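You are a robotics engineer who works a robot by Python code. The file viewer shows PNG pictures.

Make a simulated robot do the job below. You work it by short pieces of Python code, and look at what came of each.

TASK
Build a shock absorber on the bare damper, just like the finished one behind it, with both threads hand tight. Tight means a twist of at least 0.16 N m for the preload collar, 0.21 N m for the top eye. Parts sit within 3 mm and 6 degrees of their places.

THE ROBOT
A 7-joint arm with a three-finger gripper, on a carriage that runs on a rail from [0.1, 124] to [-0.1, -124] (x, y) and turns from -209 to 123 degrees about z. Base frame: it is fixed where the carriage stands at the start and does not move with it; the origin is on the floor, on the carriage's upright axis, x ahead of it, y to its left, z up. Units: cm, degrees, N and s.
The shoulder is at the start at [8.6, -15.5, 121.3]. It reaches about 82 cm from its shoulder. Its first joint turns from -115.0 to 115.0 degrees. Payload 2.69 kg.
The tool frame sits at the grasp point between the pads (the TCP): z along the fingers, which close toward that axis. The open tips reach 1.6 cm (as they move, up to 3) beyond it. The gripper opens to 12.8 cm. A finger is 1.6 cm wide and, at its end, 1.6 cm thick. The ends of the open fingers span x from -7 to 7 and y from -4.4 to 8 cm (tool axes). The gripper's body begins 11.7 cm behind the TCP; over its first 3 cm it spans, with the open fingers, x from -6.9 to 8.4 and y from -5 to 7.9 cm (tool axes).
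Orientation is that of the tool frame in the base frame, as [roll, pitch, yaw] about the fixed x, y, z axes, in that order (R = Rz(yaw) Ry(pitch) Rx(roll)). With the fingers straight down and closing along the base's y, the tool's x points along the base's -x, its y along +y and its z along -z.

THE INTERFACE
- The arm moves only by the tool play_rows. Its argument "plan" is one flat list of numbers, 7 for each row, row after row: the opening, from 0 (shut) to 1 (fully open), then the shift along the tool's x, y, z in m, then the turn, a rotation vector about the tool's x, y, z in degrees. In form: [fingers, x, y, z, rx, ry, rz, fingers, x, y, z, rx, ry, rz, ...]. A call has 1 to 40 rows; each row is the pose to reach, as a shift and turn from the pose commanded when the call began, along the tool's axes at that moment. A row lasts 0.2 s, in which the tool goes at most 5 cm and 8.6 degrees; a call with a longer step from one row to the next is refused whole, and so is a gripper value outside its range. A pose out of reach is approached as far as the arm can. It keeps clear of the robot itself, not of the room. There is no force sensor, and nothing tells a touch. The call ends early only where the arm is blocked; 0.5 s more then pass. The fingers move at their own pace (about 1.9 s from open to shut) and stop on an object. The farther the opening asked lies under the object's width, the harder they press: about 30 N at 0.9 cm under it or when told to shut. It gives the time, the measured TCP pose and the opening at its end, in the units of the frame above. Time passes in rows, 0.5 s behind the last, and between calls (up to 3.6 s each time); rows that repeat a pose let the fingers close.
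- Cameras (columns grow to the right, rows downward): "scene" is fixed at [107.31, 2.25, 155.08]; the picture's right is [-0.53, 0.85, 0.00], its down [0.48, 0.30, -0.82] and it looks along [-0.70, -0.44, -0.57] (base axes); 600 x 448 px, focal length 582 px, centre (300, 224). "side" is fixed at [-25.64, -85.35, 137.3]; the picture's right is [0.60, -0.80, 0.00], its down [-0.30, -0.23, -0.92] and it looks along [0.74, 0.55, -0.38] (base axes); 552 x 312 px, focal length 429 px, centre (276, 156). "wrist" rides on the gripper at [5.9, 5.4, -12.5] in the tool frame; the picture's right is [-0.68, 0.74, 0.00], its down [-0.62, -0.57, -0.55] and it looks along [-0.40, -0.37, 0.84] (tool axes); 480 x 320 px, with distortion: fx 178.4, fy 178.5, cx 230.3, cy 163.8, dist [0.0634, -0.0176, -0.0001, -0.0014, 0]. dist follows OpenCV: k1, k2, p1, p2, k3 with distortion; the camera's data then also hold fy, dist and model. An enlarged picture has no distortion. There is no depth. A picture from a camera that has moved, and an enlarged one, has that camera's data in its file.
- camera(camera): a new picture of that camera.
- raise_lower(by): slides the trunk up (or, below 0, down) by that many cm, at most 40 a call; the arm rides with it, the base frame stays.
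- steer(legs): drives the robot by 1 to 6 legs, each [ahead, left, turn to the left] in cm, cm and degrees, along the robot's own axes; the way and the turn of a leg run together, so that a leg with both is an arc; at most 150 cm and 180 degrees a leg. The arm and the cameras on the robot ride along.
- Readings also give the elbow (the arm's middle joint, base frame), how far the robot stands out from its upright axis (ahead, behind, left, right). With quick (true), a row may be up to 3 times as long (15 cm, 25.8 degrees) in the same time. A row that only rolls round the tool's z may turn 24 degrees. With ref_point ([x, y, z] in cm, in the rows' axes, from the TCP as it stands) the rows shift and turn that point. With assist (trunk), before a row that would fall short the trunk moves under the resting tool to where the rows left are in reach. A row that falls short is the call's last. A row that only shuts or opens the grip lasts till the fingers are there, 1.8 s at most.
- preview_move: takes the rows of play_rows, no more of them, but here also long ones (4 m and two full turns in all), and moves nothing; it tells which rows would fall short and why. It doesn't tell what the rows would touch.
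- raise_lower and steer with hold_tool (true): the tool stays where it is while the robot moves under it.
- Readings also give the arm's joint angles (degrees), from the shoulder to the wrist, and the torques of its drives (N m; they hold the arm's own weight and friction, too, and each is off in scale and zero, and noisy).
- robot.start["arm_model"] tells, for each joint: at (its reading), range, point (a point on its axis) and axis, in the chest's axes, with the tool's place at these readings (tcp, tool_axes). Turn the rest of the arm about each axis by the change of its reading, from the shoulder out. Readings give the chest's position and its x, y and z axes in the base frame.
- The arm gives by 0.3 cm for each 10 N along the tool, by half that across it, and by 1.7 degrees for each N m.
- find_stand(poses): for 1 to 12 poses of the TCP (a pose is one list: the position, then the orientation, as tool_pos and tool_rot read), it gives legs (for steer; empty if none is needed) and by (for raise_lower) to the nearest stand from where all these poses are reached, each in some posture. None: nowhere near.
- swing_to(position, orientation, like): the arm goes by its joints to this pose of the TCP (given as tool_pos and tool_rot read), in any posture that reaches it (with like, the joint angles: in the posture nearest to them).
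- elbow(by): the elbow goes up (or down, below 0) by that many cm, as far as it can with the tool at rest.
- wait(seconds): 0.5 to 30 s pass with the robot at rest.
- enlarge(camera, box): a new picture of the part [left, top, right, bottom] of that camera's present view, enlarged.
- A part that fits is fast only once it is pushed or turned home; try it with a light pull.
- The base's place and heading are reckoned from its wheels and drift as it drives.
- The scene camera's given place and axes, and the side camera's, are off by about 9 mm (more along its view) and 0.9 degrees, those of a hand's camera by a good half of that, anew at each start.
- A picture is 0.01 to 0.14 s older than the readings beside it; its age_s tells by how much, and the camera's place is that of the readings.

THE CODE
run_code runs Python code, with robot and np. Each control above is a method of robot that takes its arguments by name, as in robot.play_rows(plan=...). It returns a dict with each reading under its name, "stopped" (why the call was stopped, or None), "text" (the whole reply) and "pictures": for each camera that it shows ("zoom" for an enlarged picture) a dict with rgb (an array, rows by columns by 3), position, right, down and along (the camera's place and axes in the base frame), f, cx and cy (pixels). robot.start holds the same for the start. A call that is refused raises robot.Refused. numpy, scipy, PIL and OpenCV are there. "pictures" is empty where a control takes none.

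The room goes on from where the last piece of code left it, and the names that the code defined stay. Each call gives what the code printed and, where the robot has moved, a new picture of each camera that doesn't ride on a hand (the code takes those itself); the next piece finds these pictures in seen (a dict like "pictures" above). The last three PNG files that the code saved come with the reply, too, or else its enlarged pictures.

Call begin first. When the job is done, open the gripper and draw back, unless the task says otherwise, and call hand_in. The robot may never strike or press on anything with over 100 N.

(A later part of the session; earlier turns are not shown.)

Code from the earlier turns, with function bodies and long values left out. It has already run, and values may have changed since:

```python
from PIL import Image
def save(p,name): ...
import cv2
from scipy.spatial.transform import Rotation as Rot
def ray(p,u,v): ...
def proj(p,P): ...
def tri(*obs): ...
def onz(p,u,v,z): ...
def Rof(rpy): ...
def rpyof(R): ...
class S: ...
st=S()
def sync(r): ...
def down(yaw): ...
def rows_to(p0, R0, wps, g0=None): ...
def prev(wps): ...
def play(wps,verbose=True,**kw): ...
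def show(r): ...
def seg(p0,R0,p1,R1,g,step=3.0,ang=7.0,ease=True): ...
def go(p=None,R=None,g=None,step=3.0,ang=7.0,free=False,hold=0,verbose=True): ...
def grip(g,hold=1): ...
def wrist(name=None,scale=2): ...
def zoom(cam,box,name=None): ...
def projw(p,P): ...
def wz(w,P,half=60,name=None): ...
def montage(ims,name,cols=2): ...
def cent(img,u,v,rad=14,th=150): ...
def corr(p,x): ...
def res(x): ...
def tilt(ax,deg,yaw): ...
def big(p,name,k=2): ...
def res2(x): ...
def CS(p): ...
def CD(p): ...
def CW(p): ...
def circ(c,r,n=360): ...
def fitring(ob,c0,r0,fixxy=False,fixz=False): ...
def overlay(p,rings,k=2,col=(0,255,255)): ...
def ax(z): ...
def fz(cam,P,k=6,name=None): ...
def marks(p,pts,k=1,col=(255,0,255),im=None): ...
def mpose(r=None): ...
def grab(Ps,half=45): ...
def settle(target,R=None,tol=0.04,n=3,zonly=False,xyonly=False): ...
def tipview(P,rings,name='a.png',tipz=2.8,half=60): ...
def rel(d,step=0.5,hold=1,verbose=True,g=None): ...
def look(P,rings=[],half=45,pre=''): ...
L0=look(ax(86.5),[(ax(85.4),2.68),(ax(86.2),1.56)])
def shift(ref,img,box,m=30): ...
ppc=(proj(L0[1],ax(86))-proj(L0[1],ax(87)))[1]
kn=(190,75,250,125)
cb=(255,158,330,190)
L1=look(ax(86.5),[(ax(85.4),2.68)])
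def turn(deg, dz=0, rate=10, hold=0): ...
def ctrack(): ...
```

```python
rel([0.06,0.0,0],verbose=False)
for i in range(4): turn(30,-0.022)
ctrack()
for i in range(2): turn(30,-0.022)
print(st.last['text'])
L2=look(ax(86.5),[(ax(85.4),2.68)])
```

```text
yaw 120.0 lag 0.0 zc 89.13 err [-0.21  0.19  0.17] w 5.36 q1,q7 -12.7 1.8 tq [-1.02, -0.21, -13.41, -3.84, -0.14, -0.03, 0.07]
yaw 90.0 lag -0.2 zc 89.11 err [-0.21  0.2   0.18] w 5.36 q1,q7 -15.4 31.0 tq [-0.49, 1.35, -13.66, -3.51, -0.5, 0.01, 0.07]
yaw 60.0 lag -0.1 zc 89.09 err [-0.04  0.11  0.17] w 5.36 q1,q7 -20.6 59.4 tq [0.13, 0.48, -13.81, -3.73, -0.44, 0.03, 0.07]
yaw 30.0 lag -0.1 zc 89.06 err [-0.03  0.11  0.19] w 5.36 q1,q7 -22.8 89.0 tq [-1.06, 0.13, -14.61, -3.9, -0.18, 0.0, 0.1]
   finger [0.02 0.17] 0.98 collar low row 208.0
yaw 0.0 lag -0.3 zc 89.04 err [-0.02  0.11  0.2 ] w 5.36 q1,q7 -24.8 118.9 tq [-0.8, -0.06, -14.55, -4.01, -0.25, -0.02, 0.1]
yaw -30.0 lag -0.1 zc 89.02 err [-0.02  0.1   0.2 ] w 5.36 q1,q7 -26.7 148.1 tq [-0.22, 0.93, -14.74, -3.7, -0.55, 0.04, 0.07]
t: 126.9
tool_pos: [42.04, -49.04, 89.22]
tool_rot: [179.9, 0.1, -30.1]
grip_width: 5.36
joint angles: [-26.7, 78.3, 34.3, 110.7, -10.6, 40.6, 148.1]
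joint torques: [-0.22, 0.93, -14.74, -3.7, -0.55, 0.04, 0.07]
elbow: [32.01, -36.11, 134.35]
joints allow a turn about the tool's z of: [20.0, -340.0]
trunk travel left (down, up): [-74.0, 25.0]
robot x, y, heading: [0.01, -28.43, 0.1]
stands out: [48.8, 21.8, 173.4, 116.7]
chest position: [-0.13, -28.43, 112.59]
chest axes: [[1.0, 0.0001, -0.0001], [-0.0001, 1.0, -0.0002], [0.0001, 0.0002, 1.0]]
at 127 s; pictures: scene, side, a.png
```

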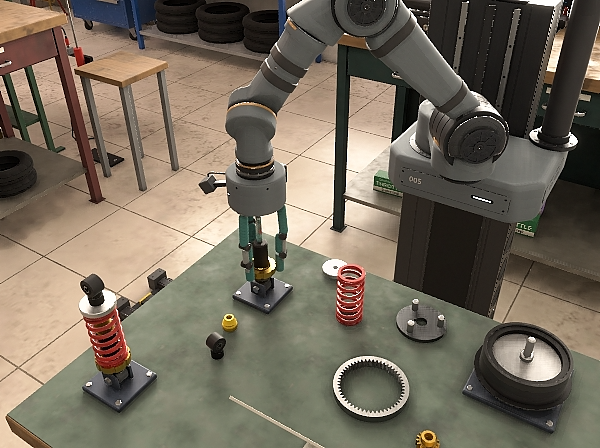

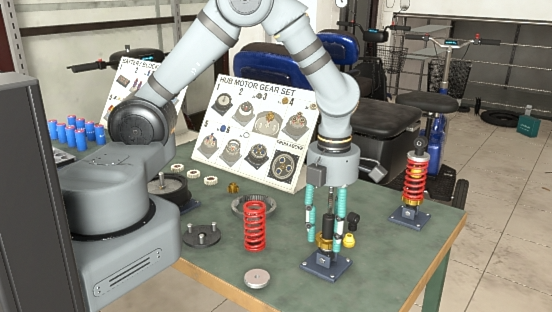

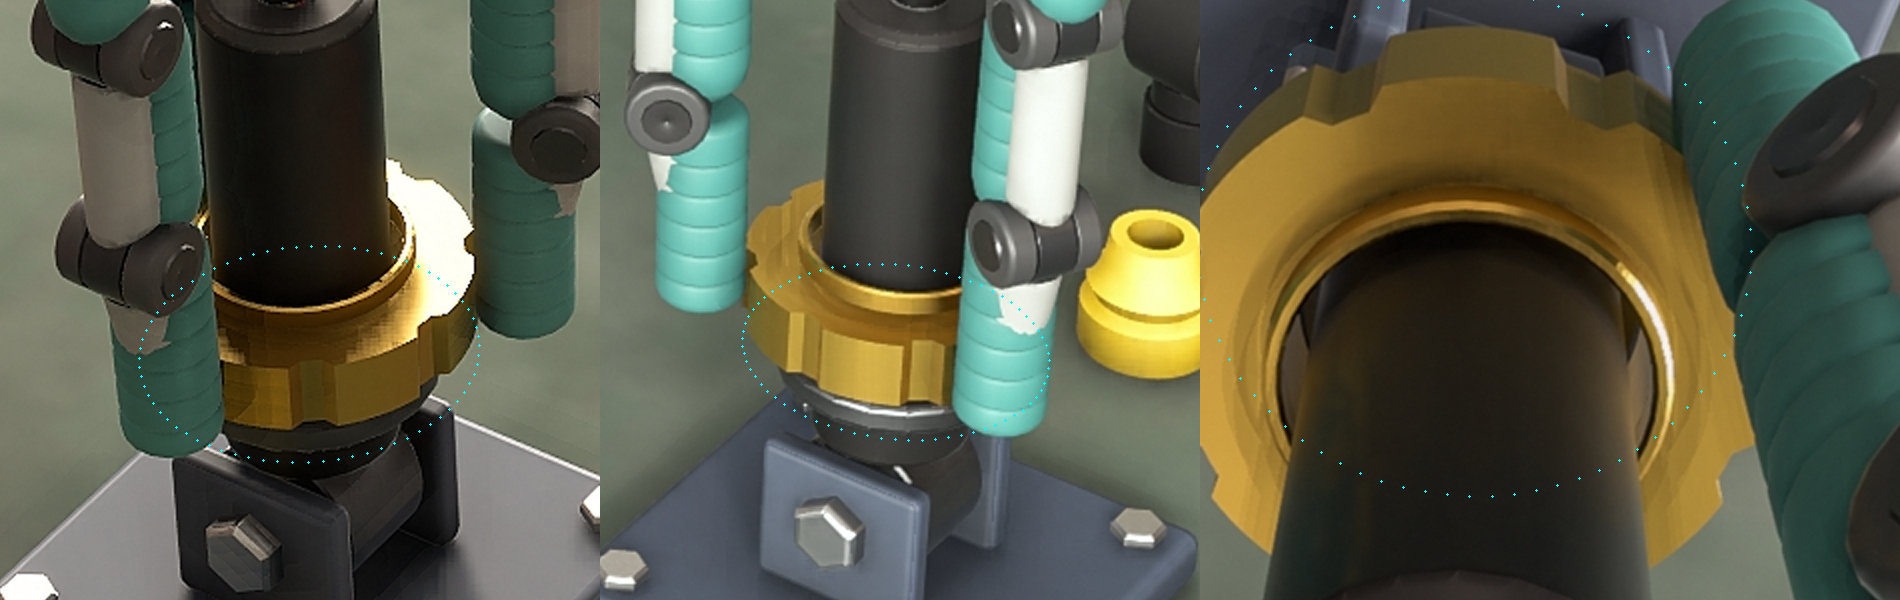

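```python
def regrip(gopen,gclose,deg,dz=0):
    play([(st.p,st.R,gopen)]*2,False)
    n=int(np.ceil(abs(deg)/20))
    if abs(dz)>0: rel([0,0,dz],verbose=False,hold=0)
    wps=[(st.p,st.R@Rot.from_rotvec([0,0,-np.radians(deg*k/n)]).as_matrix(),gopen) for k in range(1,n+1)]
    r=play(wps+[wps[-1]],False); st.yaw+=deg
    print('open: tq',r['joint torques'],'err',np.array(r['tool_pos'])-st.p)
    r=play([(st.p,st.R,gclose)]*3,False); print('closed w',r['grip_width'],'tq',r['joint torques'],'err',np.array(r['tool_pos'])-st.p)
def stroke(n,deg,pitch,lim=0.18,rate=10):
    for i in range(n):
        r=turn(deg,-pitch*deg/360,rate); st.tot+=deg
        if r['joint torques'][6]>lim: print('TORQUE'); return True
    return False
st.tot=300
regrip(0.52,0.388,300,dz=0.1); ctrack()
if not stroke(10,30,0.2):
    regrip(0.52,0.388,300); ctrack()
    stroke(10,30,0.2)
L2=look(ax(86.5),[(ax(85.4),2.68)])
```

```text
open: tq [-0.56, -1.08, -13.17, -3.16, 0.0, -0.06, 0.03] err [-0.07  0.29  0.02]
closed w 5.33 tq [-0.44, -0.19, -12.76, -3.34, -0.27, -0.02, 0.03] err [-0.08  0.29  0.03]
   finger [-0.05  0.15] 0.98 collar low row 208.0
yaw 240.0 lag -0.1 zc 89.10 err [-0.08  0.29  0.03] w 5.33 q1,q7 0.0 -112.6 tq [-0.15, 1.05, -12.66, -3.15, -0.61, 0.18, 0.08]
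yaw 210.0 lag -0.3 zc 89.09 err [-0.08  0.3   0.02] w 5.33 q1,q7 -3.4 -84.0 tq [-0.03, 1.23, -12.05, -2.56, -0.53, 0.05, 0.07]
yaw 180.0 lag -0.1 zc 89.07 err [-0.06  0.3   0.03] w 5.33 q1,q7 -6.7 -55.3 tq [-0.84, 0.16, -12.75, -3.6, -0.37, 0.04, 0.07]
yaw 150.0 lag -0.2 zc 89.05 err [-0.06  0.29  0.03] w 5.33 q1,q7 -9.8 -26.5 tq [-1.01, 0.19, -13.01, -3.41, -0.19, 0.08, 0.07]
yaw 120.0 lag -0.4 zc 89.04 err [0.01 0.14 0.01] w 5.35 q1,q7 -12.6 2.4 tq [-0.69, 0.22, -13.53, -3.4, -0.17, -0.13, 0.03]
yaw 90.0 lag -0.3 zc 89.02 err [0.   0.14 0.01] w 5.35 q1,q7 -15.2 30.9 tq [-0.85, 0.33, -13.84, -3.46, -0.16, -0.03, 0.05]
yaw 60.0 lag -0.3 zc 89.00 err [0.   0.14 0.02] w 5.35 q1,q7 -17.8 60.2 tq [-0.61, 0.45, -13.89, -3.97, -0.3, -0.01, 0.08]
yaw 30.0 lag -0.1 zc 88.99 err [0.   0.14 0.02] w 5.35 q1,q7 -20.1 89.2 tq [-1.0, 0.21, -14.22, -3.81, -0.27, 0.02, 0.06]
yaw 0.0 lag -0.2 zc 88.97 err [-0.09  0.24  0.13] w 5.35 q1,q7 -25.4 118.2 tq [-1.04, 0.35, -14.72, -3.67, -0.3, -0.02, 0.07]
yaw -30.0 lag -0.5 zc 88.95 err [-0.09  0.24  0.13] w 5.35 q1,q7 -27.2 148.1 tq [-0.7, 0.26, -15.18, -4.28, -0.36, -0.11, 0.09]
open: tq [-1.28, -1.15, -12.73, -3.88, -0.11, 0.06, 0.06] err [-0.13  0.17  0.08]
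closed w 5.31 tq [-0.35, -0.07, -12.86, -2.64, -0.35, 0.18, 0.02] err [-0.05  0.19  0.08]
   finger [-0.04  0.37] 1.0 collar low row 211.0
yaw 240.0 lag -0.1 zc 88.94 err [-0.05  0.19  0.08] w 5.31 q1,q7 1.4 -111.8 tq [-0.25, 0.9, -12.83, -3.16, -0.48, 0.18, 0.08]
yaw 210.0 lag -0.5 zc 88.92 err [-0.04  0.18  0.09] w 5.31 q1,q7 -2.0 -83.5 tq [-0.21, 1.09, -13.05, -3.19, -0.48, 0.15, 0.1]
yaw 180.0 lag -0.5 zc 88.90 err [-0.04  0.17  0.08] w 5.31 q1,q7 -9.5 -56.6 tq [-0.38, -0.58, -13.89, -3.59, -0.3, -0.03, 0.08]
yaw 150.0 lag -0.2 zc 88.89 err [-0.04  0.17  0.08] w 5.31 q1,q7 -12.3 -27.9 tq [-1.0, -0.07, -14.71, -4.19, -0.15, 0.03, 0.08]
yaw 120.0 lag -0.4 zc 88.87 err [-0.01  0.16  0.13] w 5.31 q1,q7 -15.0 1.5 tq [-1.24, -0.18, -14.53, -3.27, -0.03, -0.09, 0.09]
yaw 90.0 lag -0.3 zc 88.85 err [-0.01  0.16  0.14] w 5.31 q1,q7 -17.5 30.6 tq [-1.37, -0.33, -15.2, -4.37, -0.11, -0.03, 0.08]
yaw 60.0 lag -0.2 zc 88.84 err [-0.01  0.16  0.14] w 5.31 q1,q7 -19.8 59.7 tq [-1.25, 0.11, -14.32, -3.56, -0.01, -0.04, 0.04]
yaw 30.0 lag -0.2 zc 88.82 err [-0.02  0.17  0.14] w 5.31 q1,q7 -22.1 89.1 tq [-1.32, -0.19, -14.64, -3.91, -0.04, 0.04, 0.08]
yaw 0.0 lag -0.1 zc 88.80 err [-0.01  0.18  0.15] w 5.31 q1,q7 -24.3 118.7 tq [-1.36, -0.18, -14.41, -3.61, -0.13, 0.14, 0.06]
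yaw -30.0 lag -0.3 zc 88.79 err [0.05 0.09 0.08] w 5.31 q1,q7 -26.2 148.5 tq [-0.63, 0.62, -15.0, -3.82, -0.51, -0.01, 0.09]
at 157 s; pictures: scene, side, a.png
```

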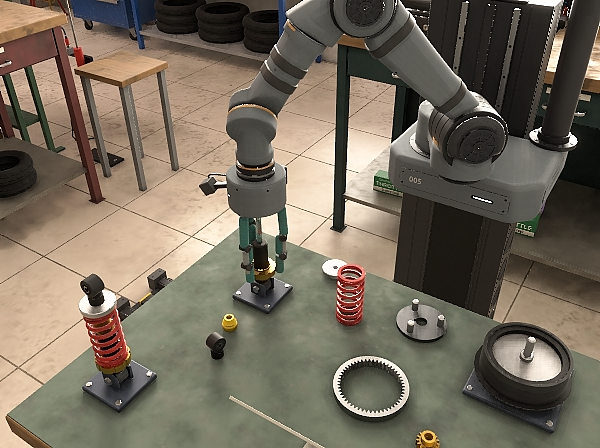

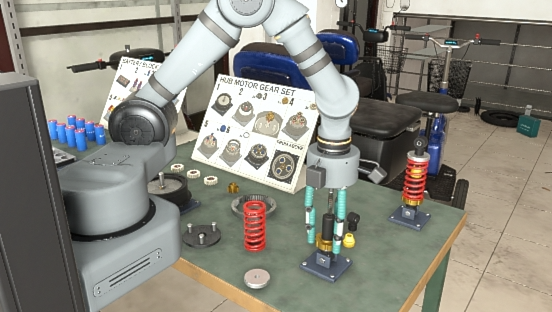

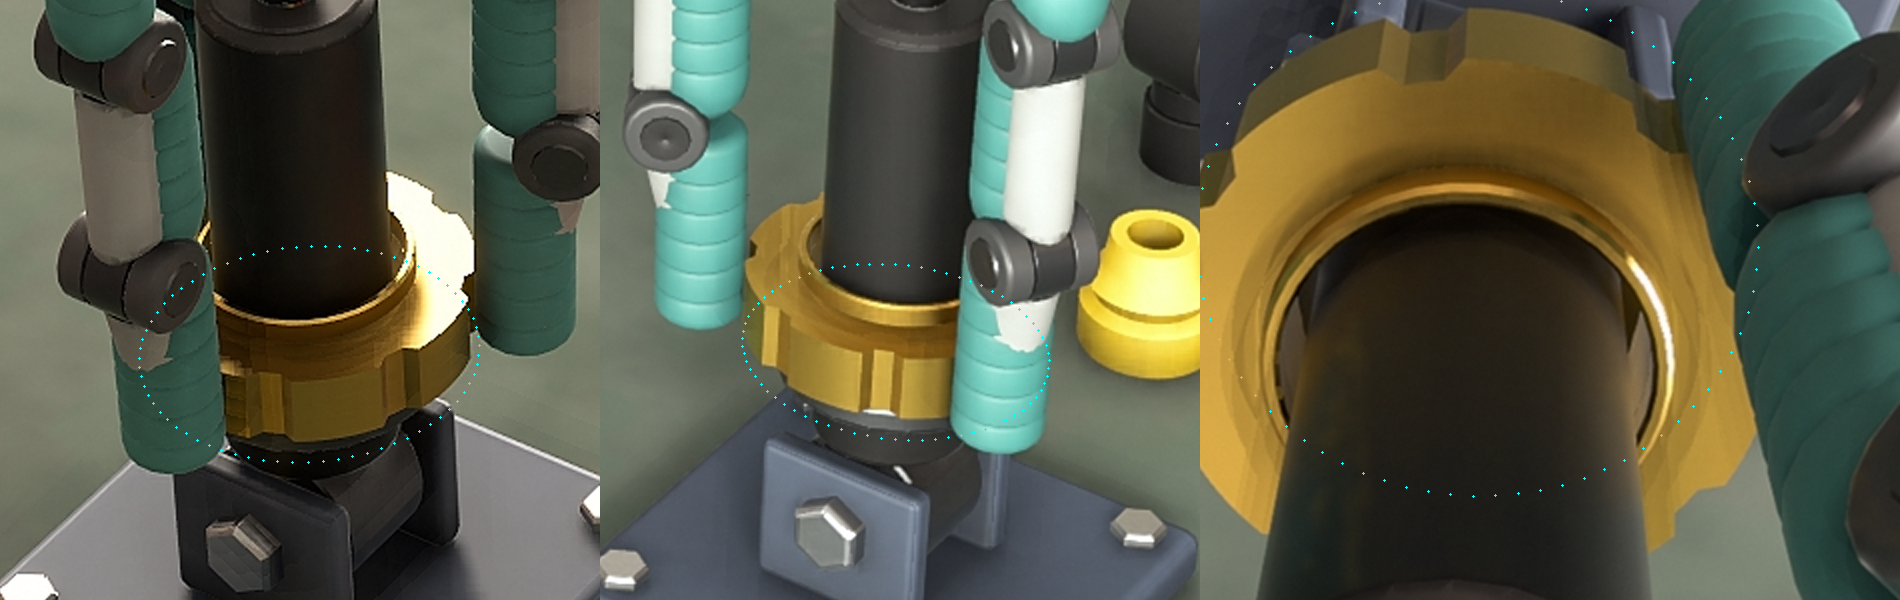

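```python
regrip(0.52,0.388,300,dz=0.08); ctrack()
if not stroke(15,20,0.15):
    regrip(0.52,0.388,300); ctrack()
    stroke(15,20,0.15)
print(st.tot)
L2=look(ax(86.5),[(ax(85.4),2.68)])
```

```text
open: tq [-0.5, -0.53, -13.28, -3.78, -0.11, 0.05, 0.02] err [-0.09  0.1   0.01]
closed w 5.31 tq [-0.44, -0.3, -13.36, -3.5, -0.28, -0.06, 0.03] err [-0.08  0.11  0.03]
   finger [-0.02  0.5 ] 0.98 collar low row 215.0
yaw 250.0 lag -0.0 zc 88.86 err [-0.08  0.12  0.03] w 5.31 q1,q7 -0.1 -123.3 tq [-0.39, 0.65, -12.96, -3.35, -0.49, 0.08, 0.07]
yaw 230.0 lag -0.1 zc 88.85 err [-0.09  0.12  0.03] w 5.31 q1,q7 -2.4 -104.3 tq [-0.41, 0.81, -12.08, -2.95, -0.54, 0.14, 0.07]
yaw 210.0 lag -0.1 zc 88.84 err [-0.09  0.12  0.03] w 5.31 q1,q7 -4.6 -85.3 tq [-0.3, 1.06, -13.69, -3.5, -0.38, 0.03, 0.08]
yaw 190.0 lag -0.4 zc 88.83 err [-0.09  0.12  0.03] w 5.31 q1,q7 -6.7 -65.8 tq [-0.43, 0.93, -13.98, -3.31, -0.41, 0.04, 0.06]
yaw 170.0 lag -0.2 zc 88.82 err [-0.08  0.13  0.03] w 5.31 q1,q7 -8.8 -46.7 tq [-0.23, 1.24, -13.67, -3.5, -0.55, 0.11, 0.06]
yaw 150.0 lag -0.3 zc 88.82 err [-0.08  0.13  0.02] w 5.31 q1,q7 -10.8 -27.3 tq [-0.85, 0.17, -14.41, -3.84, -0.14, -0.1, 0.08]
yaw 130.0 lag 0.1 zc 88.81 err [-0.08  0.13  0.03] w 5.31 q1,q7 -12.7 -8.2 tq [-0.8, 0.04, -14.71, -4.05, -0.13, -0.13, 0.03]
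yaw 110.0 lag -0.2 zc 88.80 err [-0.08  0.13  0.03] w 5.38 q1,q7 -14.5 11.5 tq [-0.86, 0.64, -13.3, -3.49, -0.25, 0.05, 0.08]
yaw 90.0 lag -0.5 zc 88.79 err [-0.08  0.13  0.03] w 5.38 q1,q7 -16.3 31.2 tq [-0.89, 0.43, -13.99, -3.6, -0.19, -0.08, 0.09]
yaw 70.0 lag -0.5 zc 88.78 err [-0.07  0.14  0.08] w 5.3 q1,q7 -18.0 50.8 tq [-0.96, -0.36, -15.51, -4.43, -0.33, -0.06, 0.07]
yaw 50.0 lag -0.2 zc 88.77 err [-0.07  0.14  0.08] w 5.3 q1,q7 -19.5 70.1 tq [-0.29, 1.08, -14.97, -3.78, -0.67, 0.14, 0.07]
yaw 30.0 lag -0.1 zc 88.77 err [-0.07  0.13  0.07] w 5.3 q1,q7 -21.1 89.6 tq [-0.31, 1.1, -15.37, -4.28, -0.64, -0.03, 0.06]
yaw 10.0 lag -0.2 zc 88.76 err [-0.07  0.13  0.07] w 5.3 q1,q7 -22.5 109.3 tq [-0.54, 0.81, -15.1, -3.57, -0.47, 0.0, 0.08]
yaw -10.0 lag -0.3 zc 88.75 err [-0.06  0.13  0.07] w 5.3 q1,q7 -24.0 129.1 tq [-1.07, -0.02, -15.94, -4.13, -0.05, 0.04, 0.03]
yaw -30.0 lag -0.1 zc 88.74 err [-0.06  0.13  0.08] w 5.3 q1,q7 -25.3 148.6 tq [-1.15, -0.04, -16.41, -4.64, -0.04, -0.01, 0.05]
open: tq [-0.86, -0.29, -12.93, -3.25, -0.01, -0.08, 0.07] err [-0.11  0.1  -0.09]
closed w 5.33 tq [-0.72, -0.46, -13.3, -3.51, -0.26, -0.06, 0.06] err [-0.1   0.12 -0.1 ]
   finger [-0.04  0.67] 0.99 collar low row 217.0
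yaw 250.0 lag -0.2 zc 88.73 err [-0.1   0.12 -0.1 ] w 5.33 q1,q7 1.4 -121.2 tq [-0.5, 0.97, -12.89, -3.25, -0.59, 0.01, 0.05]
yaw 230.0 lag -0.1 zc 88.72 err [-0.09  0.12 -0.1 ] w 5.33 q1,q7 -2.6 -103.4 tq [-0.42, 0.58, -13.3, -3.32, -0.38, 0.18, 0.08]
yaw 210.0 lag -0.1 zc 88.72 err [-0.09  0.12 -0.11] w 5.33 q1,q7 -4.7 -84.4 tq [-1.05, -0.33, -14.25, -3.6, 0.01, -0.01, 0.05]
yaw 190.0 lag -0.2 zc 88.71 err [-0.09  0.11 -0.11] w 5.33 q1,q7 -6.7 -65.6 tq [-0.24, 0.92, -14.08, -3.72, -0.46, -0.02, 0.08]
yaw 170.0 lag -0.3 zc 88.70 err [-0.06  0.13  0.06] w 5.33 q1,q7 -9.0 -46.0 tq [-0.41, 1.0, -14.77, -3.15, -0.41, -0.1, 0.08]
yaw 150.0 lag -0.2 zc 88.69 err [-0.06  0.12  0.07] w 5.33 q1,q7 -11.0 -26.8 tq [-1.05, -0.03, -14.52, -4.01, -0.15, 0.04, 0.08]
yaw 130.0 lag -0.2 zc 88.68 err [-0.06  0.12  0.07] w 5.33 q1,q7 -12.8 -7.6 tq [-0.45, 0.99, -14.83, -4.01, -0.55, -0.03, 0.06]
yaw 110.0 lag -0.1 zc 88.67 err [-0.06  0.12  0.07] w 5.33 q1,q7 -14.5 11.5 tq [-0.39, 1.0, -14.57, -3.85, -0.49, 0.08, 0.09]
yaw 90.0 lag -0.3 zc 88.67 err [-0.06  0.11  0.06] w 5.33 q1,q7 -16.2 31.0 tq [-0.93, 0.07, -15.24, -4.42, -0.22, 0.03, 0.1]
yaw 70.0 lag -0.4 zc 88.66 err [-0.06  0.11  0.06] w 5.33 q1,q7 -17.9 50.5 tq [-1.18, -0.23, -15.47, -4.15, -0.09, -0.03, 0.07]
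yaw 50.0 lag -0.2 zc 88.65 err [-0.06  0.11  0.06] w 5.33 q1,q7 -19.5 69.8 tq [-1.15, -0.12, -15.87, -4.27, -0.04, -0.01, 0.12]
yaw 30.0 lag 0.4 zc 88.64 err [-0.07  0.11  0.07] w 5.35 q1,q7 -21.0 88.9 tq [0.29, 1.31, -16.13, -3.88, -0.44, -0.06, 0.16]
yaw 10.0 lag 0.3 zc 88.63 err [-0.06  0.12  0.08] w 5.35 q1,q7 -22.5 108.9 tq [0.18, 1.08, -16.26, -4.0, -0.28, 0.12, 0.28]
TORQUE
1460
at 189 s; pictures: scene, side, a.png
```

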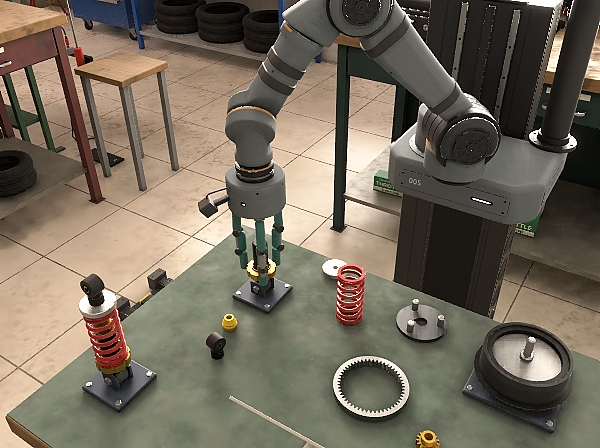

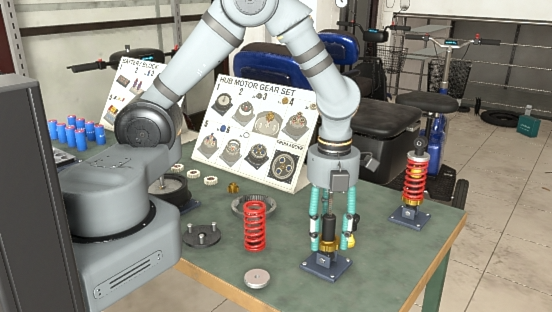

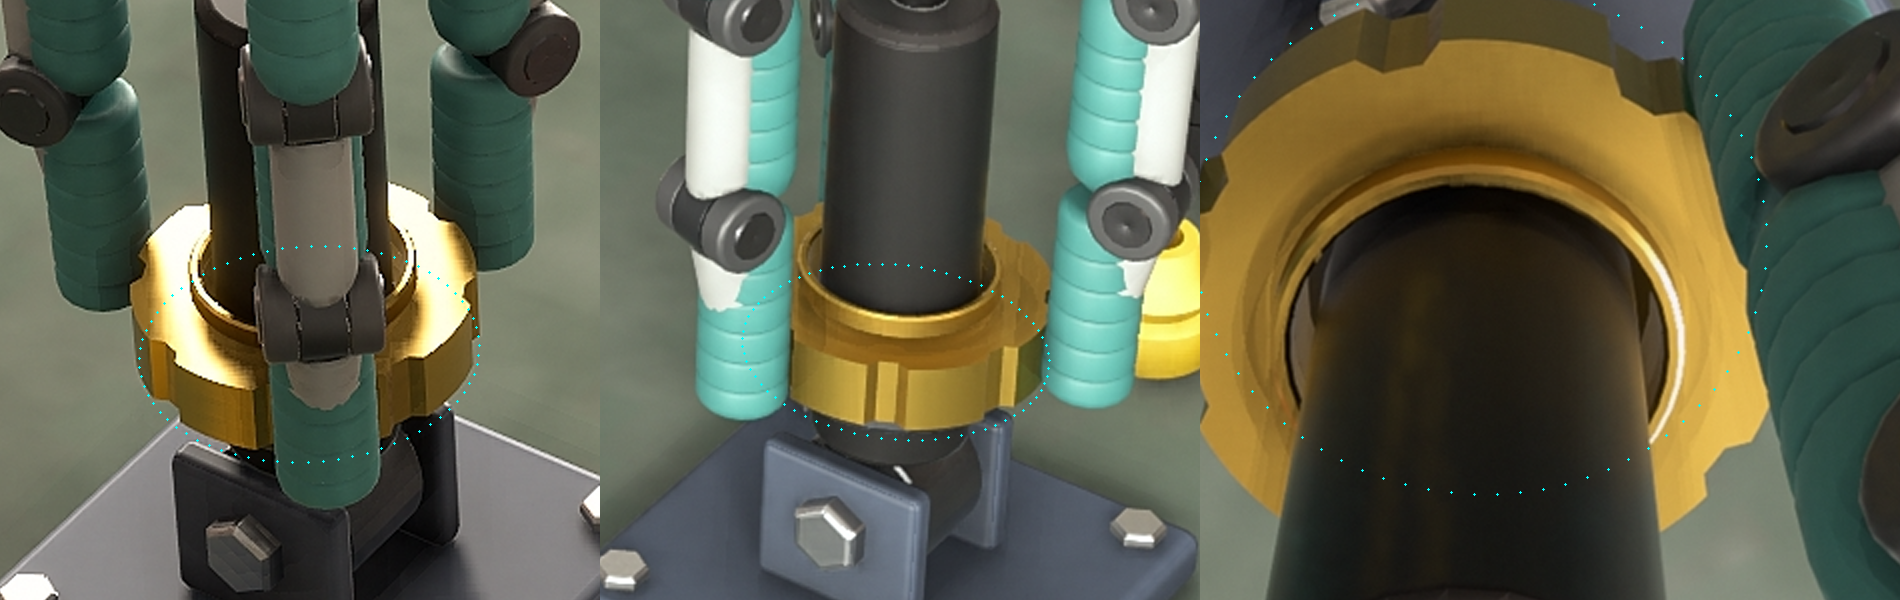

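```python
def tq7(n=5):
    v=[robot.wait(seconds=0.5)['joint torques'][6] for i in range(n)]; return round(float(np.mean(v)),3)
print(tq7())
ims=[fz('side',ax(86.5),6)['rgb'][120:240,190:360]]
for i in range(4):
    turn(4,0,rate=2); t=tq7(); b=fz('side',ax(86.5),6); ims.append(b['rgb'][120:240,190:360])
    print('   tq',t,'notch shift',shift(L2[1]['rgb'],b['rgb'],(255,190,290,212),m=16))
    if t>0.38: break
montage([cv2.resize(i,None,fx=3,fy=3,interpolation=cv2.INTER_CUBIC) for i in ims],'a.png',3)
```

```text
0.2
yaw 6.0 lag 0.5 zc 88.63 err [-0.06  0.11  0.08] w 5.35 q1,q7 -22.7 112.4 tq [-0.05, 1.22, -16.04, -4.35, -0.29, 0.01, 0.26]
   tq 0.208 notch shift (array([-4.98, -0.05]), np.float32(0.9638682))
yaw 2.0 lag 0.3 zc 88.63 err [-0.07  0.11  0.08] w 5.35 q1,q7 -22.9 116.2 tq [-0.88, -0.76, -15.83, -4.66, -0.11, 0.1, 0.22]
   tq 0.134 notch shift (array([-5.16, -0.24]), np.float32(0.947393))
yaw -2.0 lag 0.3 zc 88.63 err [-0.07  0.11  0.08] w 5.35 q1,q7 -23.2 120.0 tq [-0.44, 0.64, -16.51, -3.84, -0.16, -0.02, 0.18]
   tq 0.138 notch shift (array([-5.16, -0.21]), np.float32(0.94961435))
yaw -6.0 lag -0.0 zc 88.63 err [-0.07  0.11  0.08] w 5.36 q1,q7 -23.6 124.4 tq [0.08, 1.3, -16.26, -3.71, -0.41, -0.01, 0.19]
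   tq 0.194 notch shift (array([-5.16, -0.22]), np.float32(0.9486156))
at 205 s; pictures: scene, side, a.png
```

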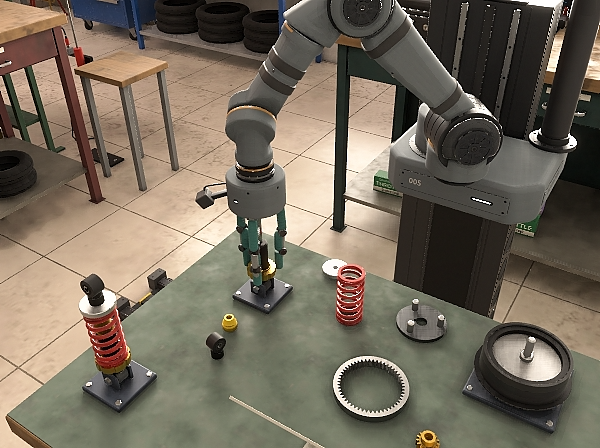

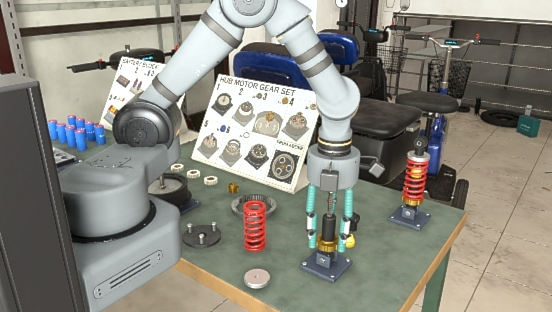

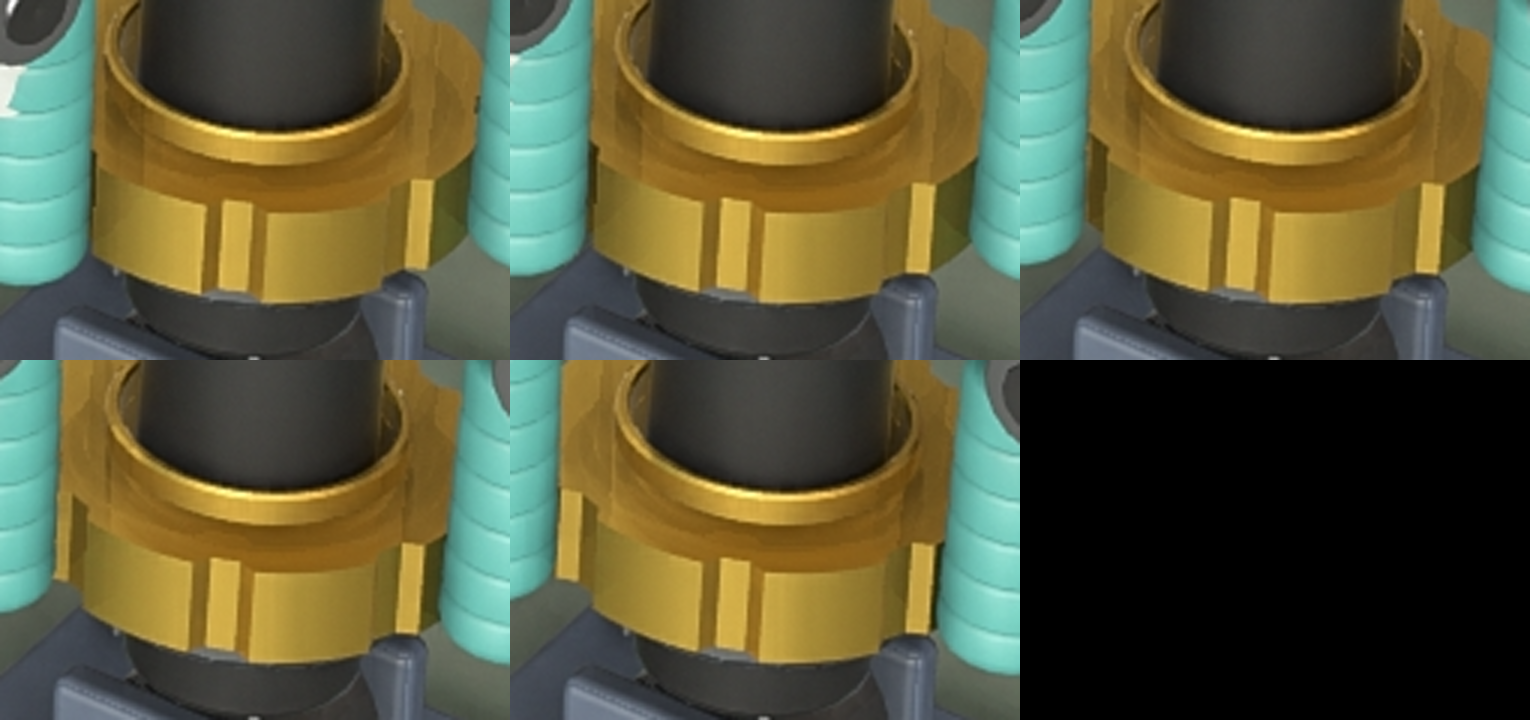

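```python
regrip(0.52,0.355,120); print('zero',tq7())
ref=fz('side',ax(86.5),6); ims=[ref['rgb'][120:240,190:360]]
for i in range(8):
    r=turn(4,0,rate=2); b=fz('side',ax(86.5),6); ims.append(b['rgb'][120:240,190:360])
    print('   notch shift',shift(ref['rgb'],b['rgb'],(250,190,285,212),m=34))
    if r['joint torques'][6]>0.38: break
print(tq7(3))
montage([cv2.resize(i,None,fx=3,fy=3,interpolation=cv2.INTER_CUBIC) for i in ims],'a.png',3)
```

```text
open: tq [-0.85, -0.51, -15.28, -3.84, 0.03, 0.0, 0.05] err [-0.26  0.1  -0.  ]
closed w 5.33 tq [-0.85, -0.7, -15.15, -4.02, -0.14, -0.01, 0.01] err [-0.22  0.12 -0.  ]
zero 0.044
yaw 110.0 lag 1.1 zc 88.63 err [-0.22  0.12 -0.  ] w 5.36 q1,q7 -14.3 11.0 tq [-0.95, 0.32, -14.76, -4.41, 0.64, 0.3, 0.52]
   notch shift (array([-0.07, -0.04]), np.float32(0.99387777))
0.48
at 213 s; pictures: scene, side, a.png
```

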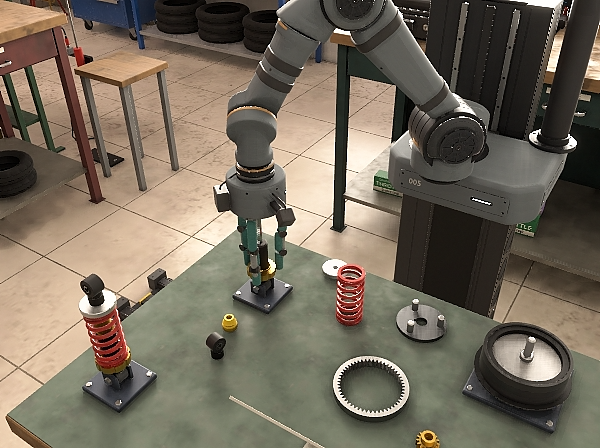

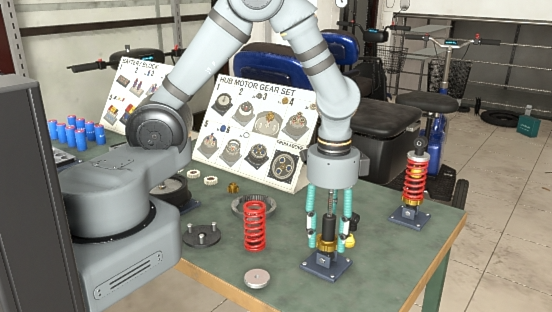

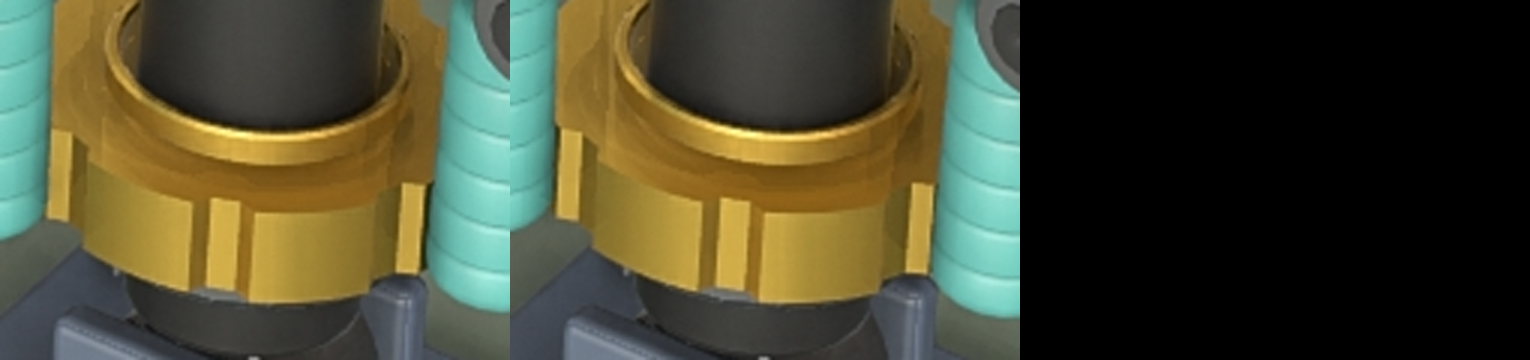

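```python
grip(0.56,2)
go([st.p[0],st.p[1],105],step=2,hold=1)
BIAS=np.array([-0.09,0.13,0.04])
bA=fz('side',ax(84.5),6); fF=fz('side',[72.06,-56.25,84.4],6); sA2=fz('scene',ax(84.5),6); sF=fz('scene',[72.06,-56.25,84.4],6)
FX=np.array([72.06,-56.25])
ims=[overlay(bA,[(ax(85.6),2.68),(ax(86.85),2.68)],k=2)[:,252:852],overlay(fF,[(np.r_[FX,85.45],2.68),(np.r_[FX,86.7],2.68)],k=2)[:,252:852],overlay(sA2,[(ax(85.6),2.68),(ax(86.85),2.68)],k=2)[136:760,300:900],overlay(sF,[(np.r_[FX,85.45],2.68),(np.r_[FX,86.7],2.68)],k=2)[136:760,300:900]]
montage(ims,'a.png')
```

```text
t 214.4 pos [41.76, -49.07, 88.63] rot [-179.7, 0.0, 110.0] w 7.13 err [-0.3   0.07 -0.  ] q [-14.3, 64.1, 30.2, 119.9, -9.3, 34.6, 11.8] tq [-1.02, -0.94, -15.03, -3.98, -0.1, -0.04, 0.06]
t 217.0 pos [41.95, -49.12, 105.03] rot [-179.7, 0.1, 110.0] w 7.13 err [-0.11  0.02  0.03] q [-6.9, 54.7, 8.7, 107.0, -21.6, 75.8, 1.0] tq [-0.59, -1.38, -11.55, -6.72, -0.11, 0.03, 0.0]
at 217 s; pictures: scene, side, a.png
```

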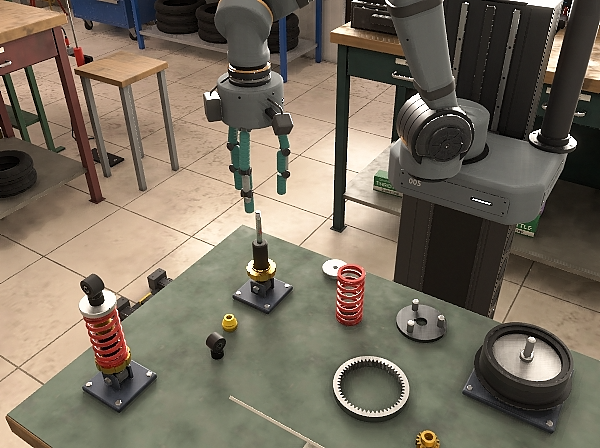

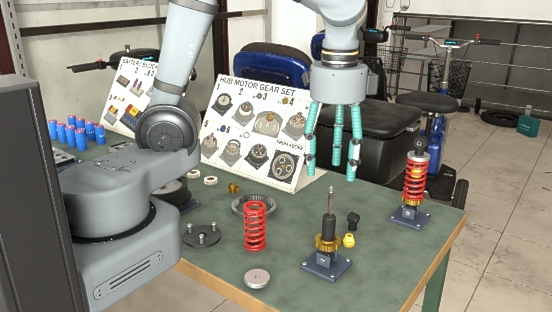

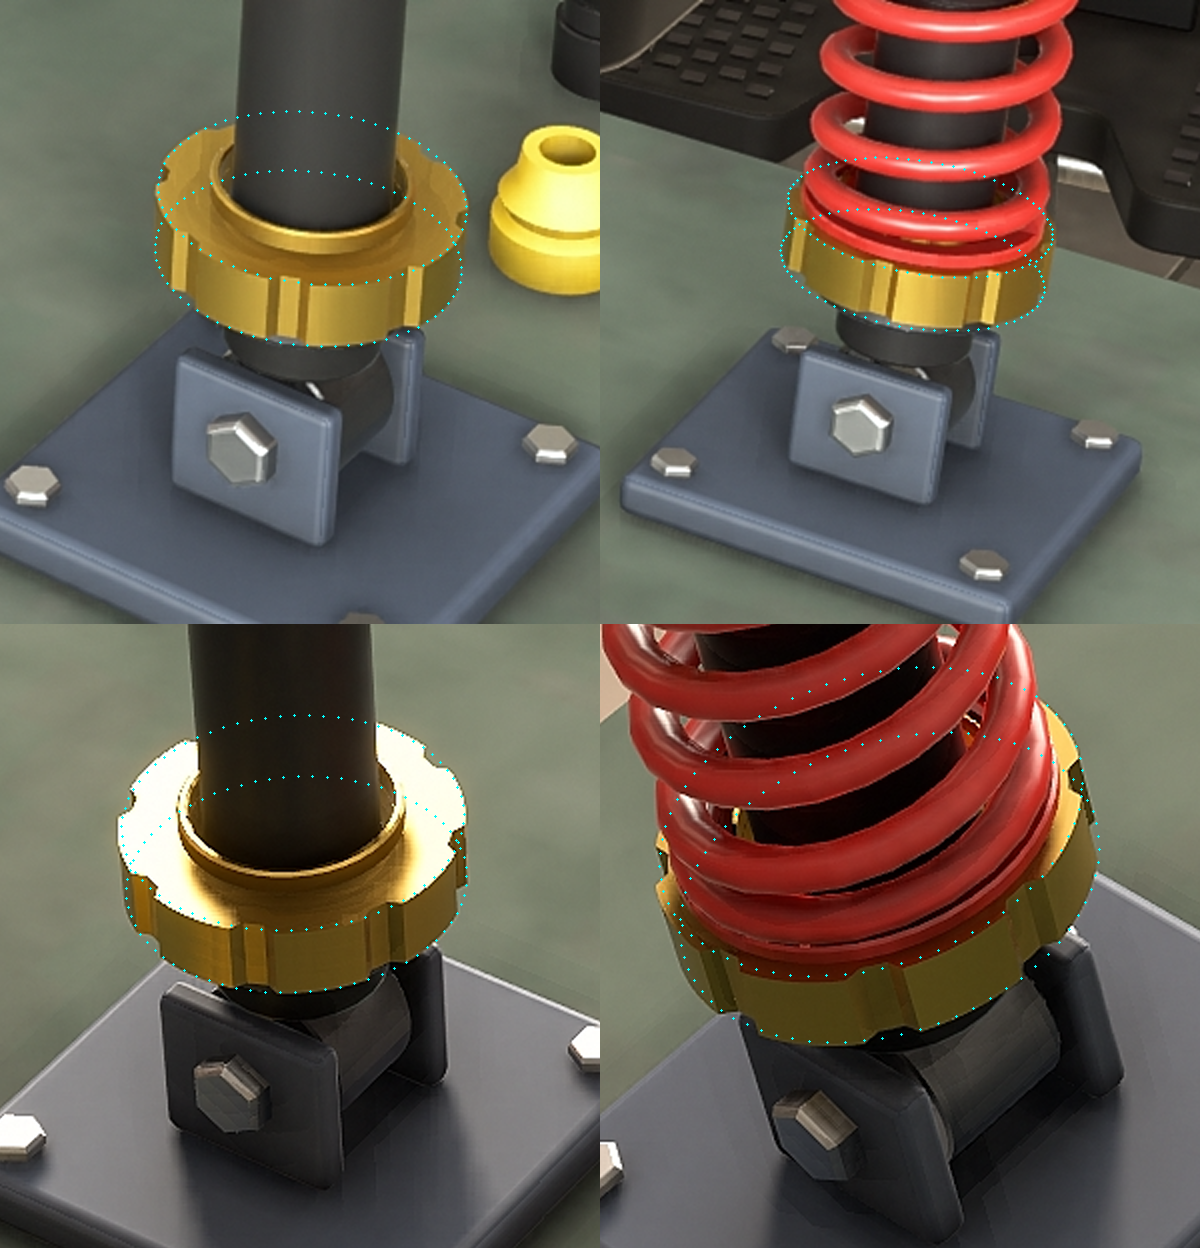

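```python
BS=np.array([52.28,-49.08])
go([*BS,105],down(165),g=0.33,hold=0,verbose=False)
go([*BS,90],down(165),step=2,hold=2)
w=wrist(); zb=CW(wz(w,[*BS,81.5],40)); ze=CW(wz(w,[58.6,-46.7,82],40))
Image.fromarray(overlay(zb,[([*BS,82.35],.78),([*BS,82.35],.5),([*BS,80.0],1.3)])).save('a.png'); big(ze,'b.png')
a=fz('scene',[55,-48,82],6); b=fz('side',[55,-48,82],6); montage([a['rgb'],b['rgb']],'c.png')
```

```text
t 221.8 pos [52.04, -49.08, 89.82] rot [-179.9, -0.3, 165.0] w 4.24 err [-0.24  0.   -0.18] q [-7.8, 44.4, 37.4, 101.2, -12.9, 48.4, -34.2] tq [-1.15, -0.72, -18.23, -4.68, -0.05, -0.01, 0.02]
at 222 s; pictures: scene, side, a.png, b.png, c.png
```

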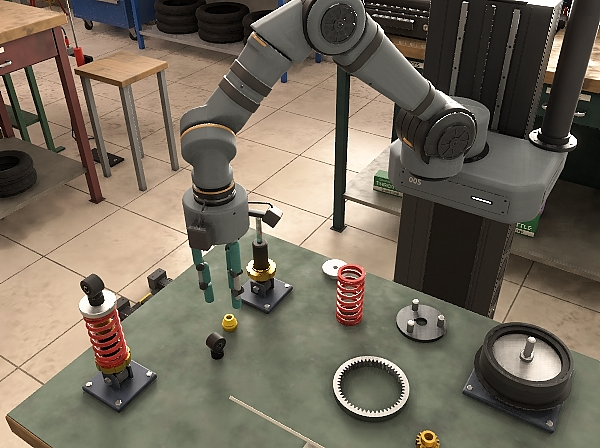

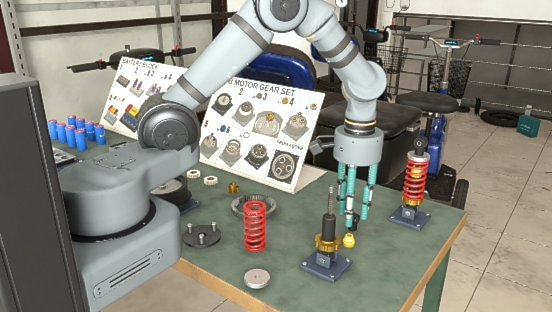

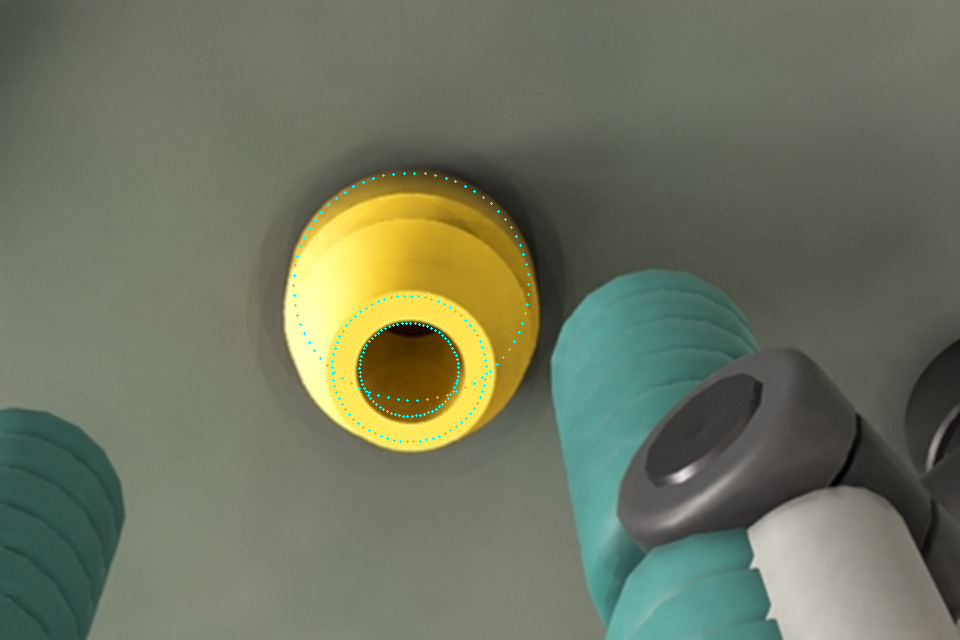

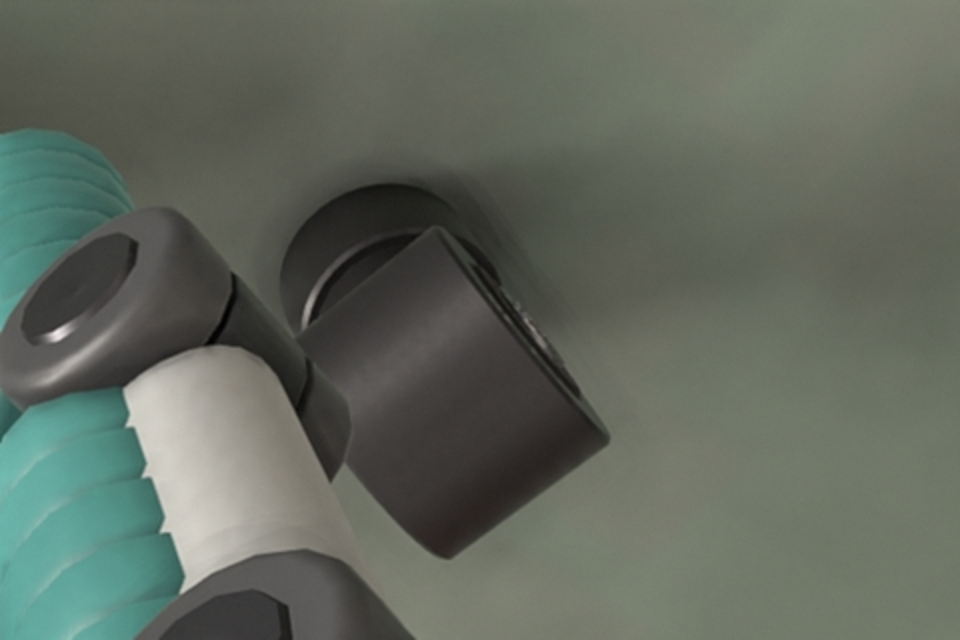

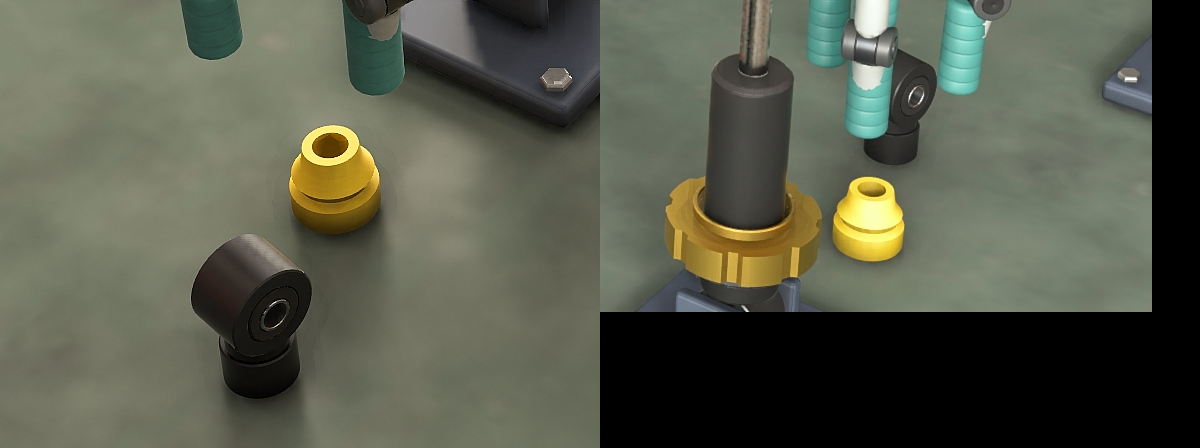

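```python
BIAS=np.array([-0.12,0.08,0.0])
go(np.r_[BS,85.8]-BIAS,g=0.29,step=1.2,hold=1)
_=tipview([*BS,82],[([*BS,82.35],.85),([*BS,80.0],1.35)],tipz=2.88,half=40)
```

```text
t 223.4 pos [52.27, -49.1, 85.67] rot [-179.9, -0.4, 165.0] w 3.74 err [-0.13  0.06 -0.13] q [-8.5, 45.4, 43.4, 101.6, -10.8, 40.9, -32.2] tq [-0.99, -0.73, -19.01, -4.39, -0.03, -0.02, 0.02]
at 223 s; pictures: scene, side, a.png
```

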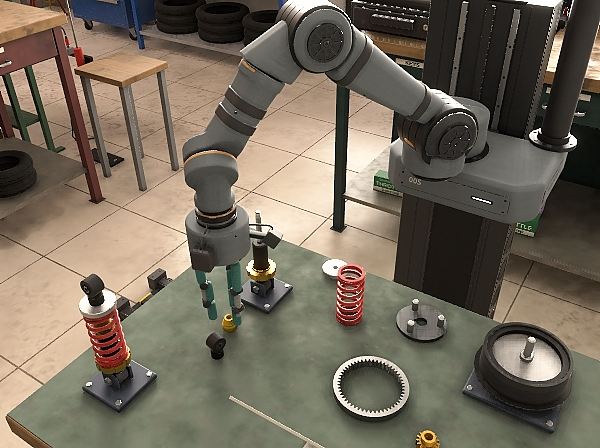

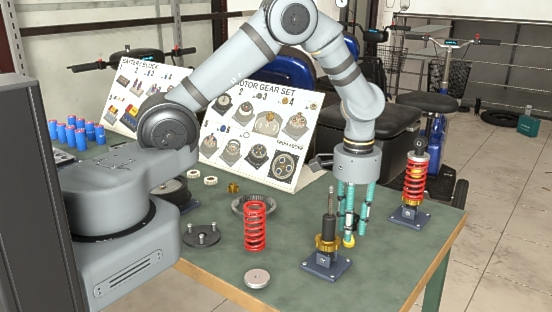

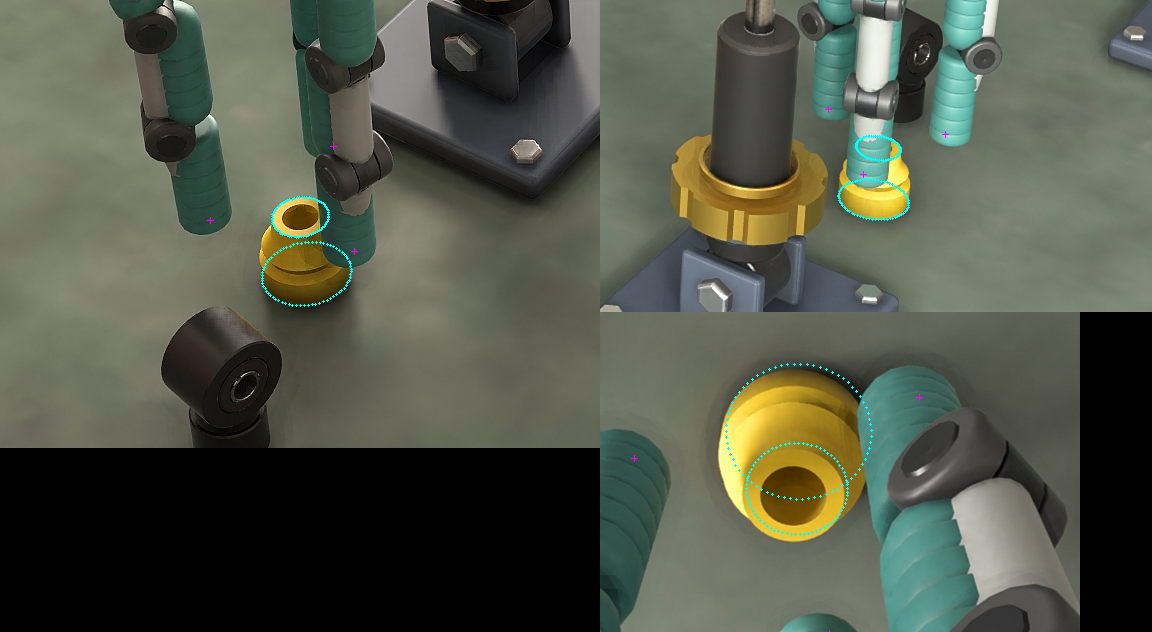

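```python
go([52.33,-49.07,83.05],step=0.7,hold=1)
grip(0.23,1); grip(0.19,2); r=grip(0.16,3)
_=tipview([*BS,82],[([*BS,82.35],.85),([*BS,80.0],1.35)],tipz=2.82,half=40)
```

```text
t 224.9 pos [52.32, -49.05, 83.06] rot [-179.9, -0.3, 165.0] w 3.74 err [-0.01  0.02  0.01] q [-9.0, 45.9, 47.5, 101.5, -9.6, 36.3, -30.9] tq [-1.39, -0.59, -18.89, -4.02, -0.02, -0.07, 0.05]
t 225.4 pos [52.33, -49.05, 83.06] rot [-179.9, -0.3, 165.0] w 2.9 err [0.   0.02 0.01] q [-9.0, 45.9, 47.5, 101.4, -9.6, 36.3, -30.9] tq [-0.82, -0.82, -18.82, -4.13, -0.09, -0.02, 0.03]
t 226.2 pos [52.33, -49.06, 83.06] rot [-179.9, -0.3, 165.0] w 2.67 err [0.   0.01 0.01] q [-9.0, 45.9, 47.5, 101.4, -9.6, 36.2, -30.9] tq [-1.18, -0.91, -18.93, -4.18, -0.1, -0.02, 0.05]
t 227.2 pos [52.33, -49.06, 83.05] rot [-179.9, -0.3, 165.0] w 2.67 err [0.   0.01 0.  ] q [-9.0, 45.9, 47.5, 101.4, -9.6, 36.2, -30.9] tq [-0.98, -0.95, -19.09, -4.1, -0.09, -0.01, 0.03]
at 227 s; pictures: scene, side, a.png
```

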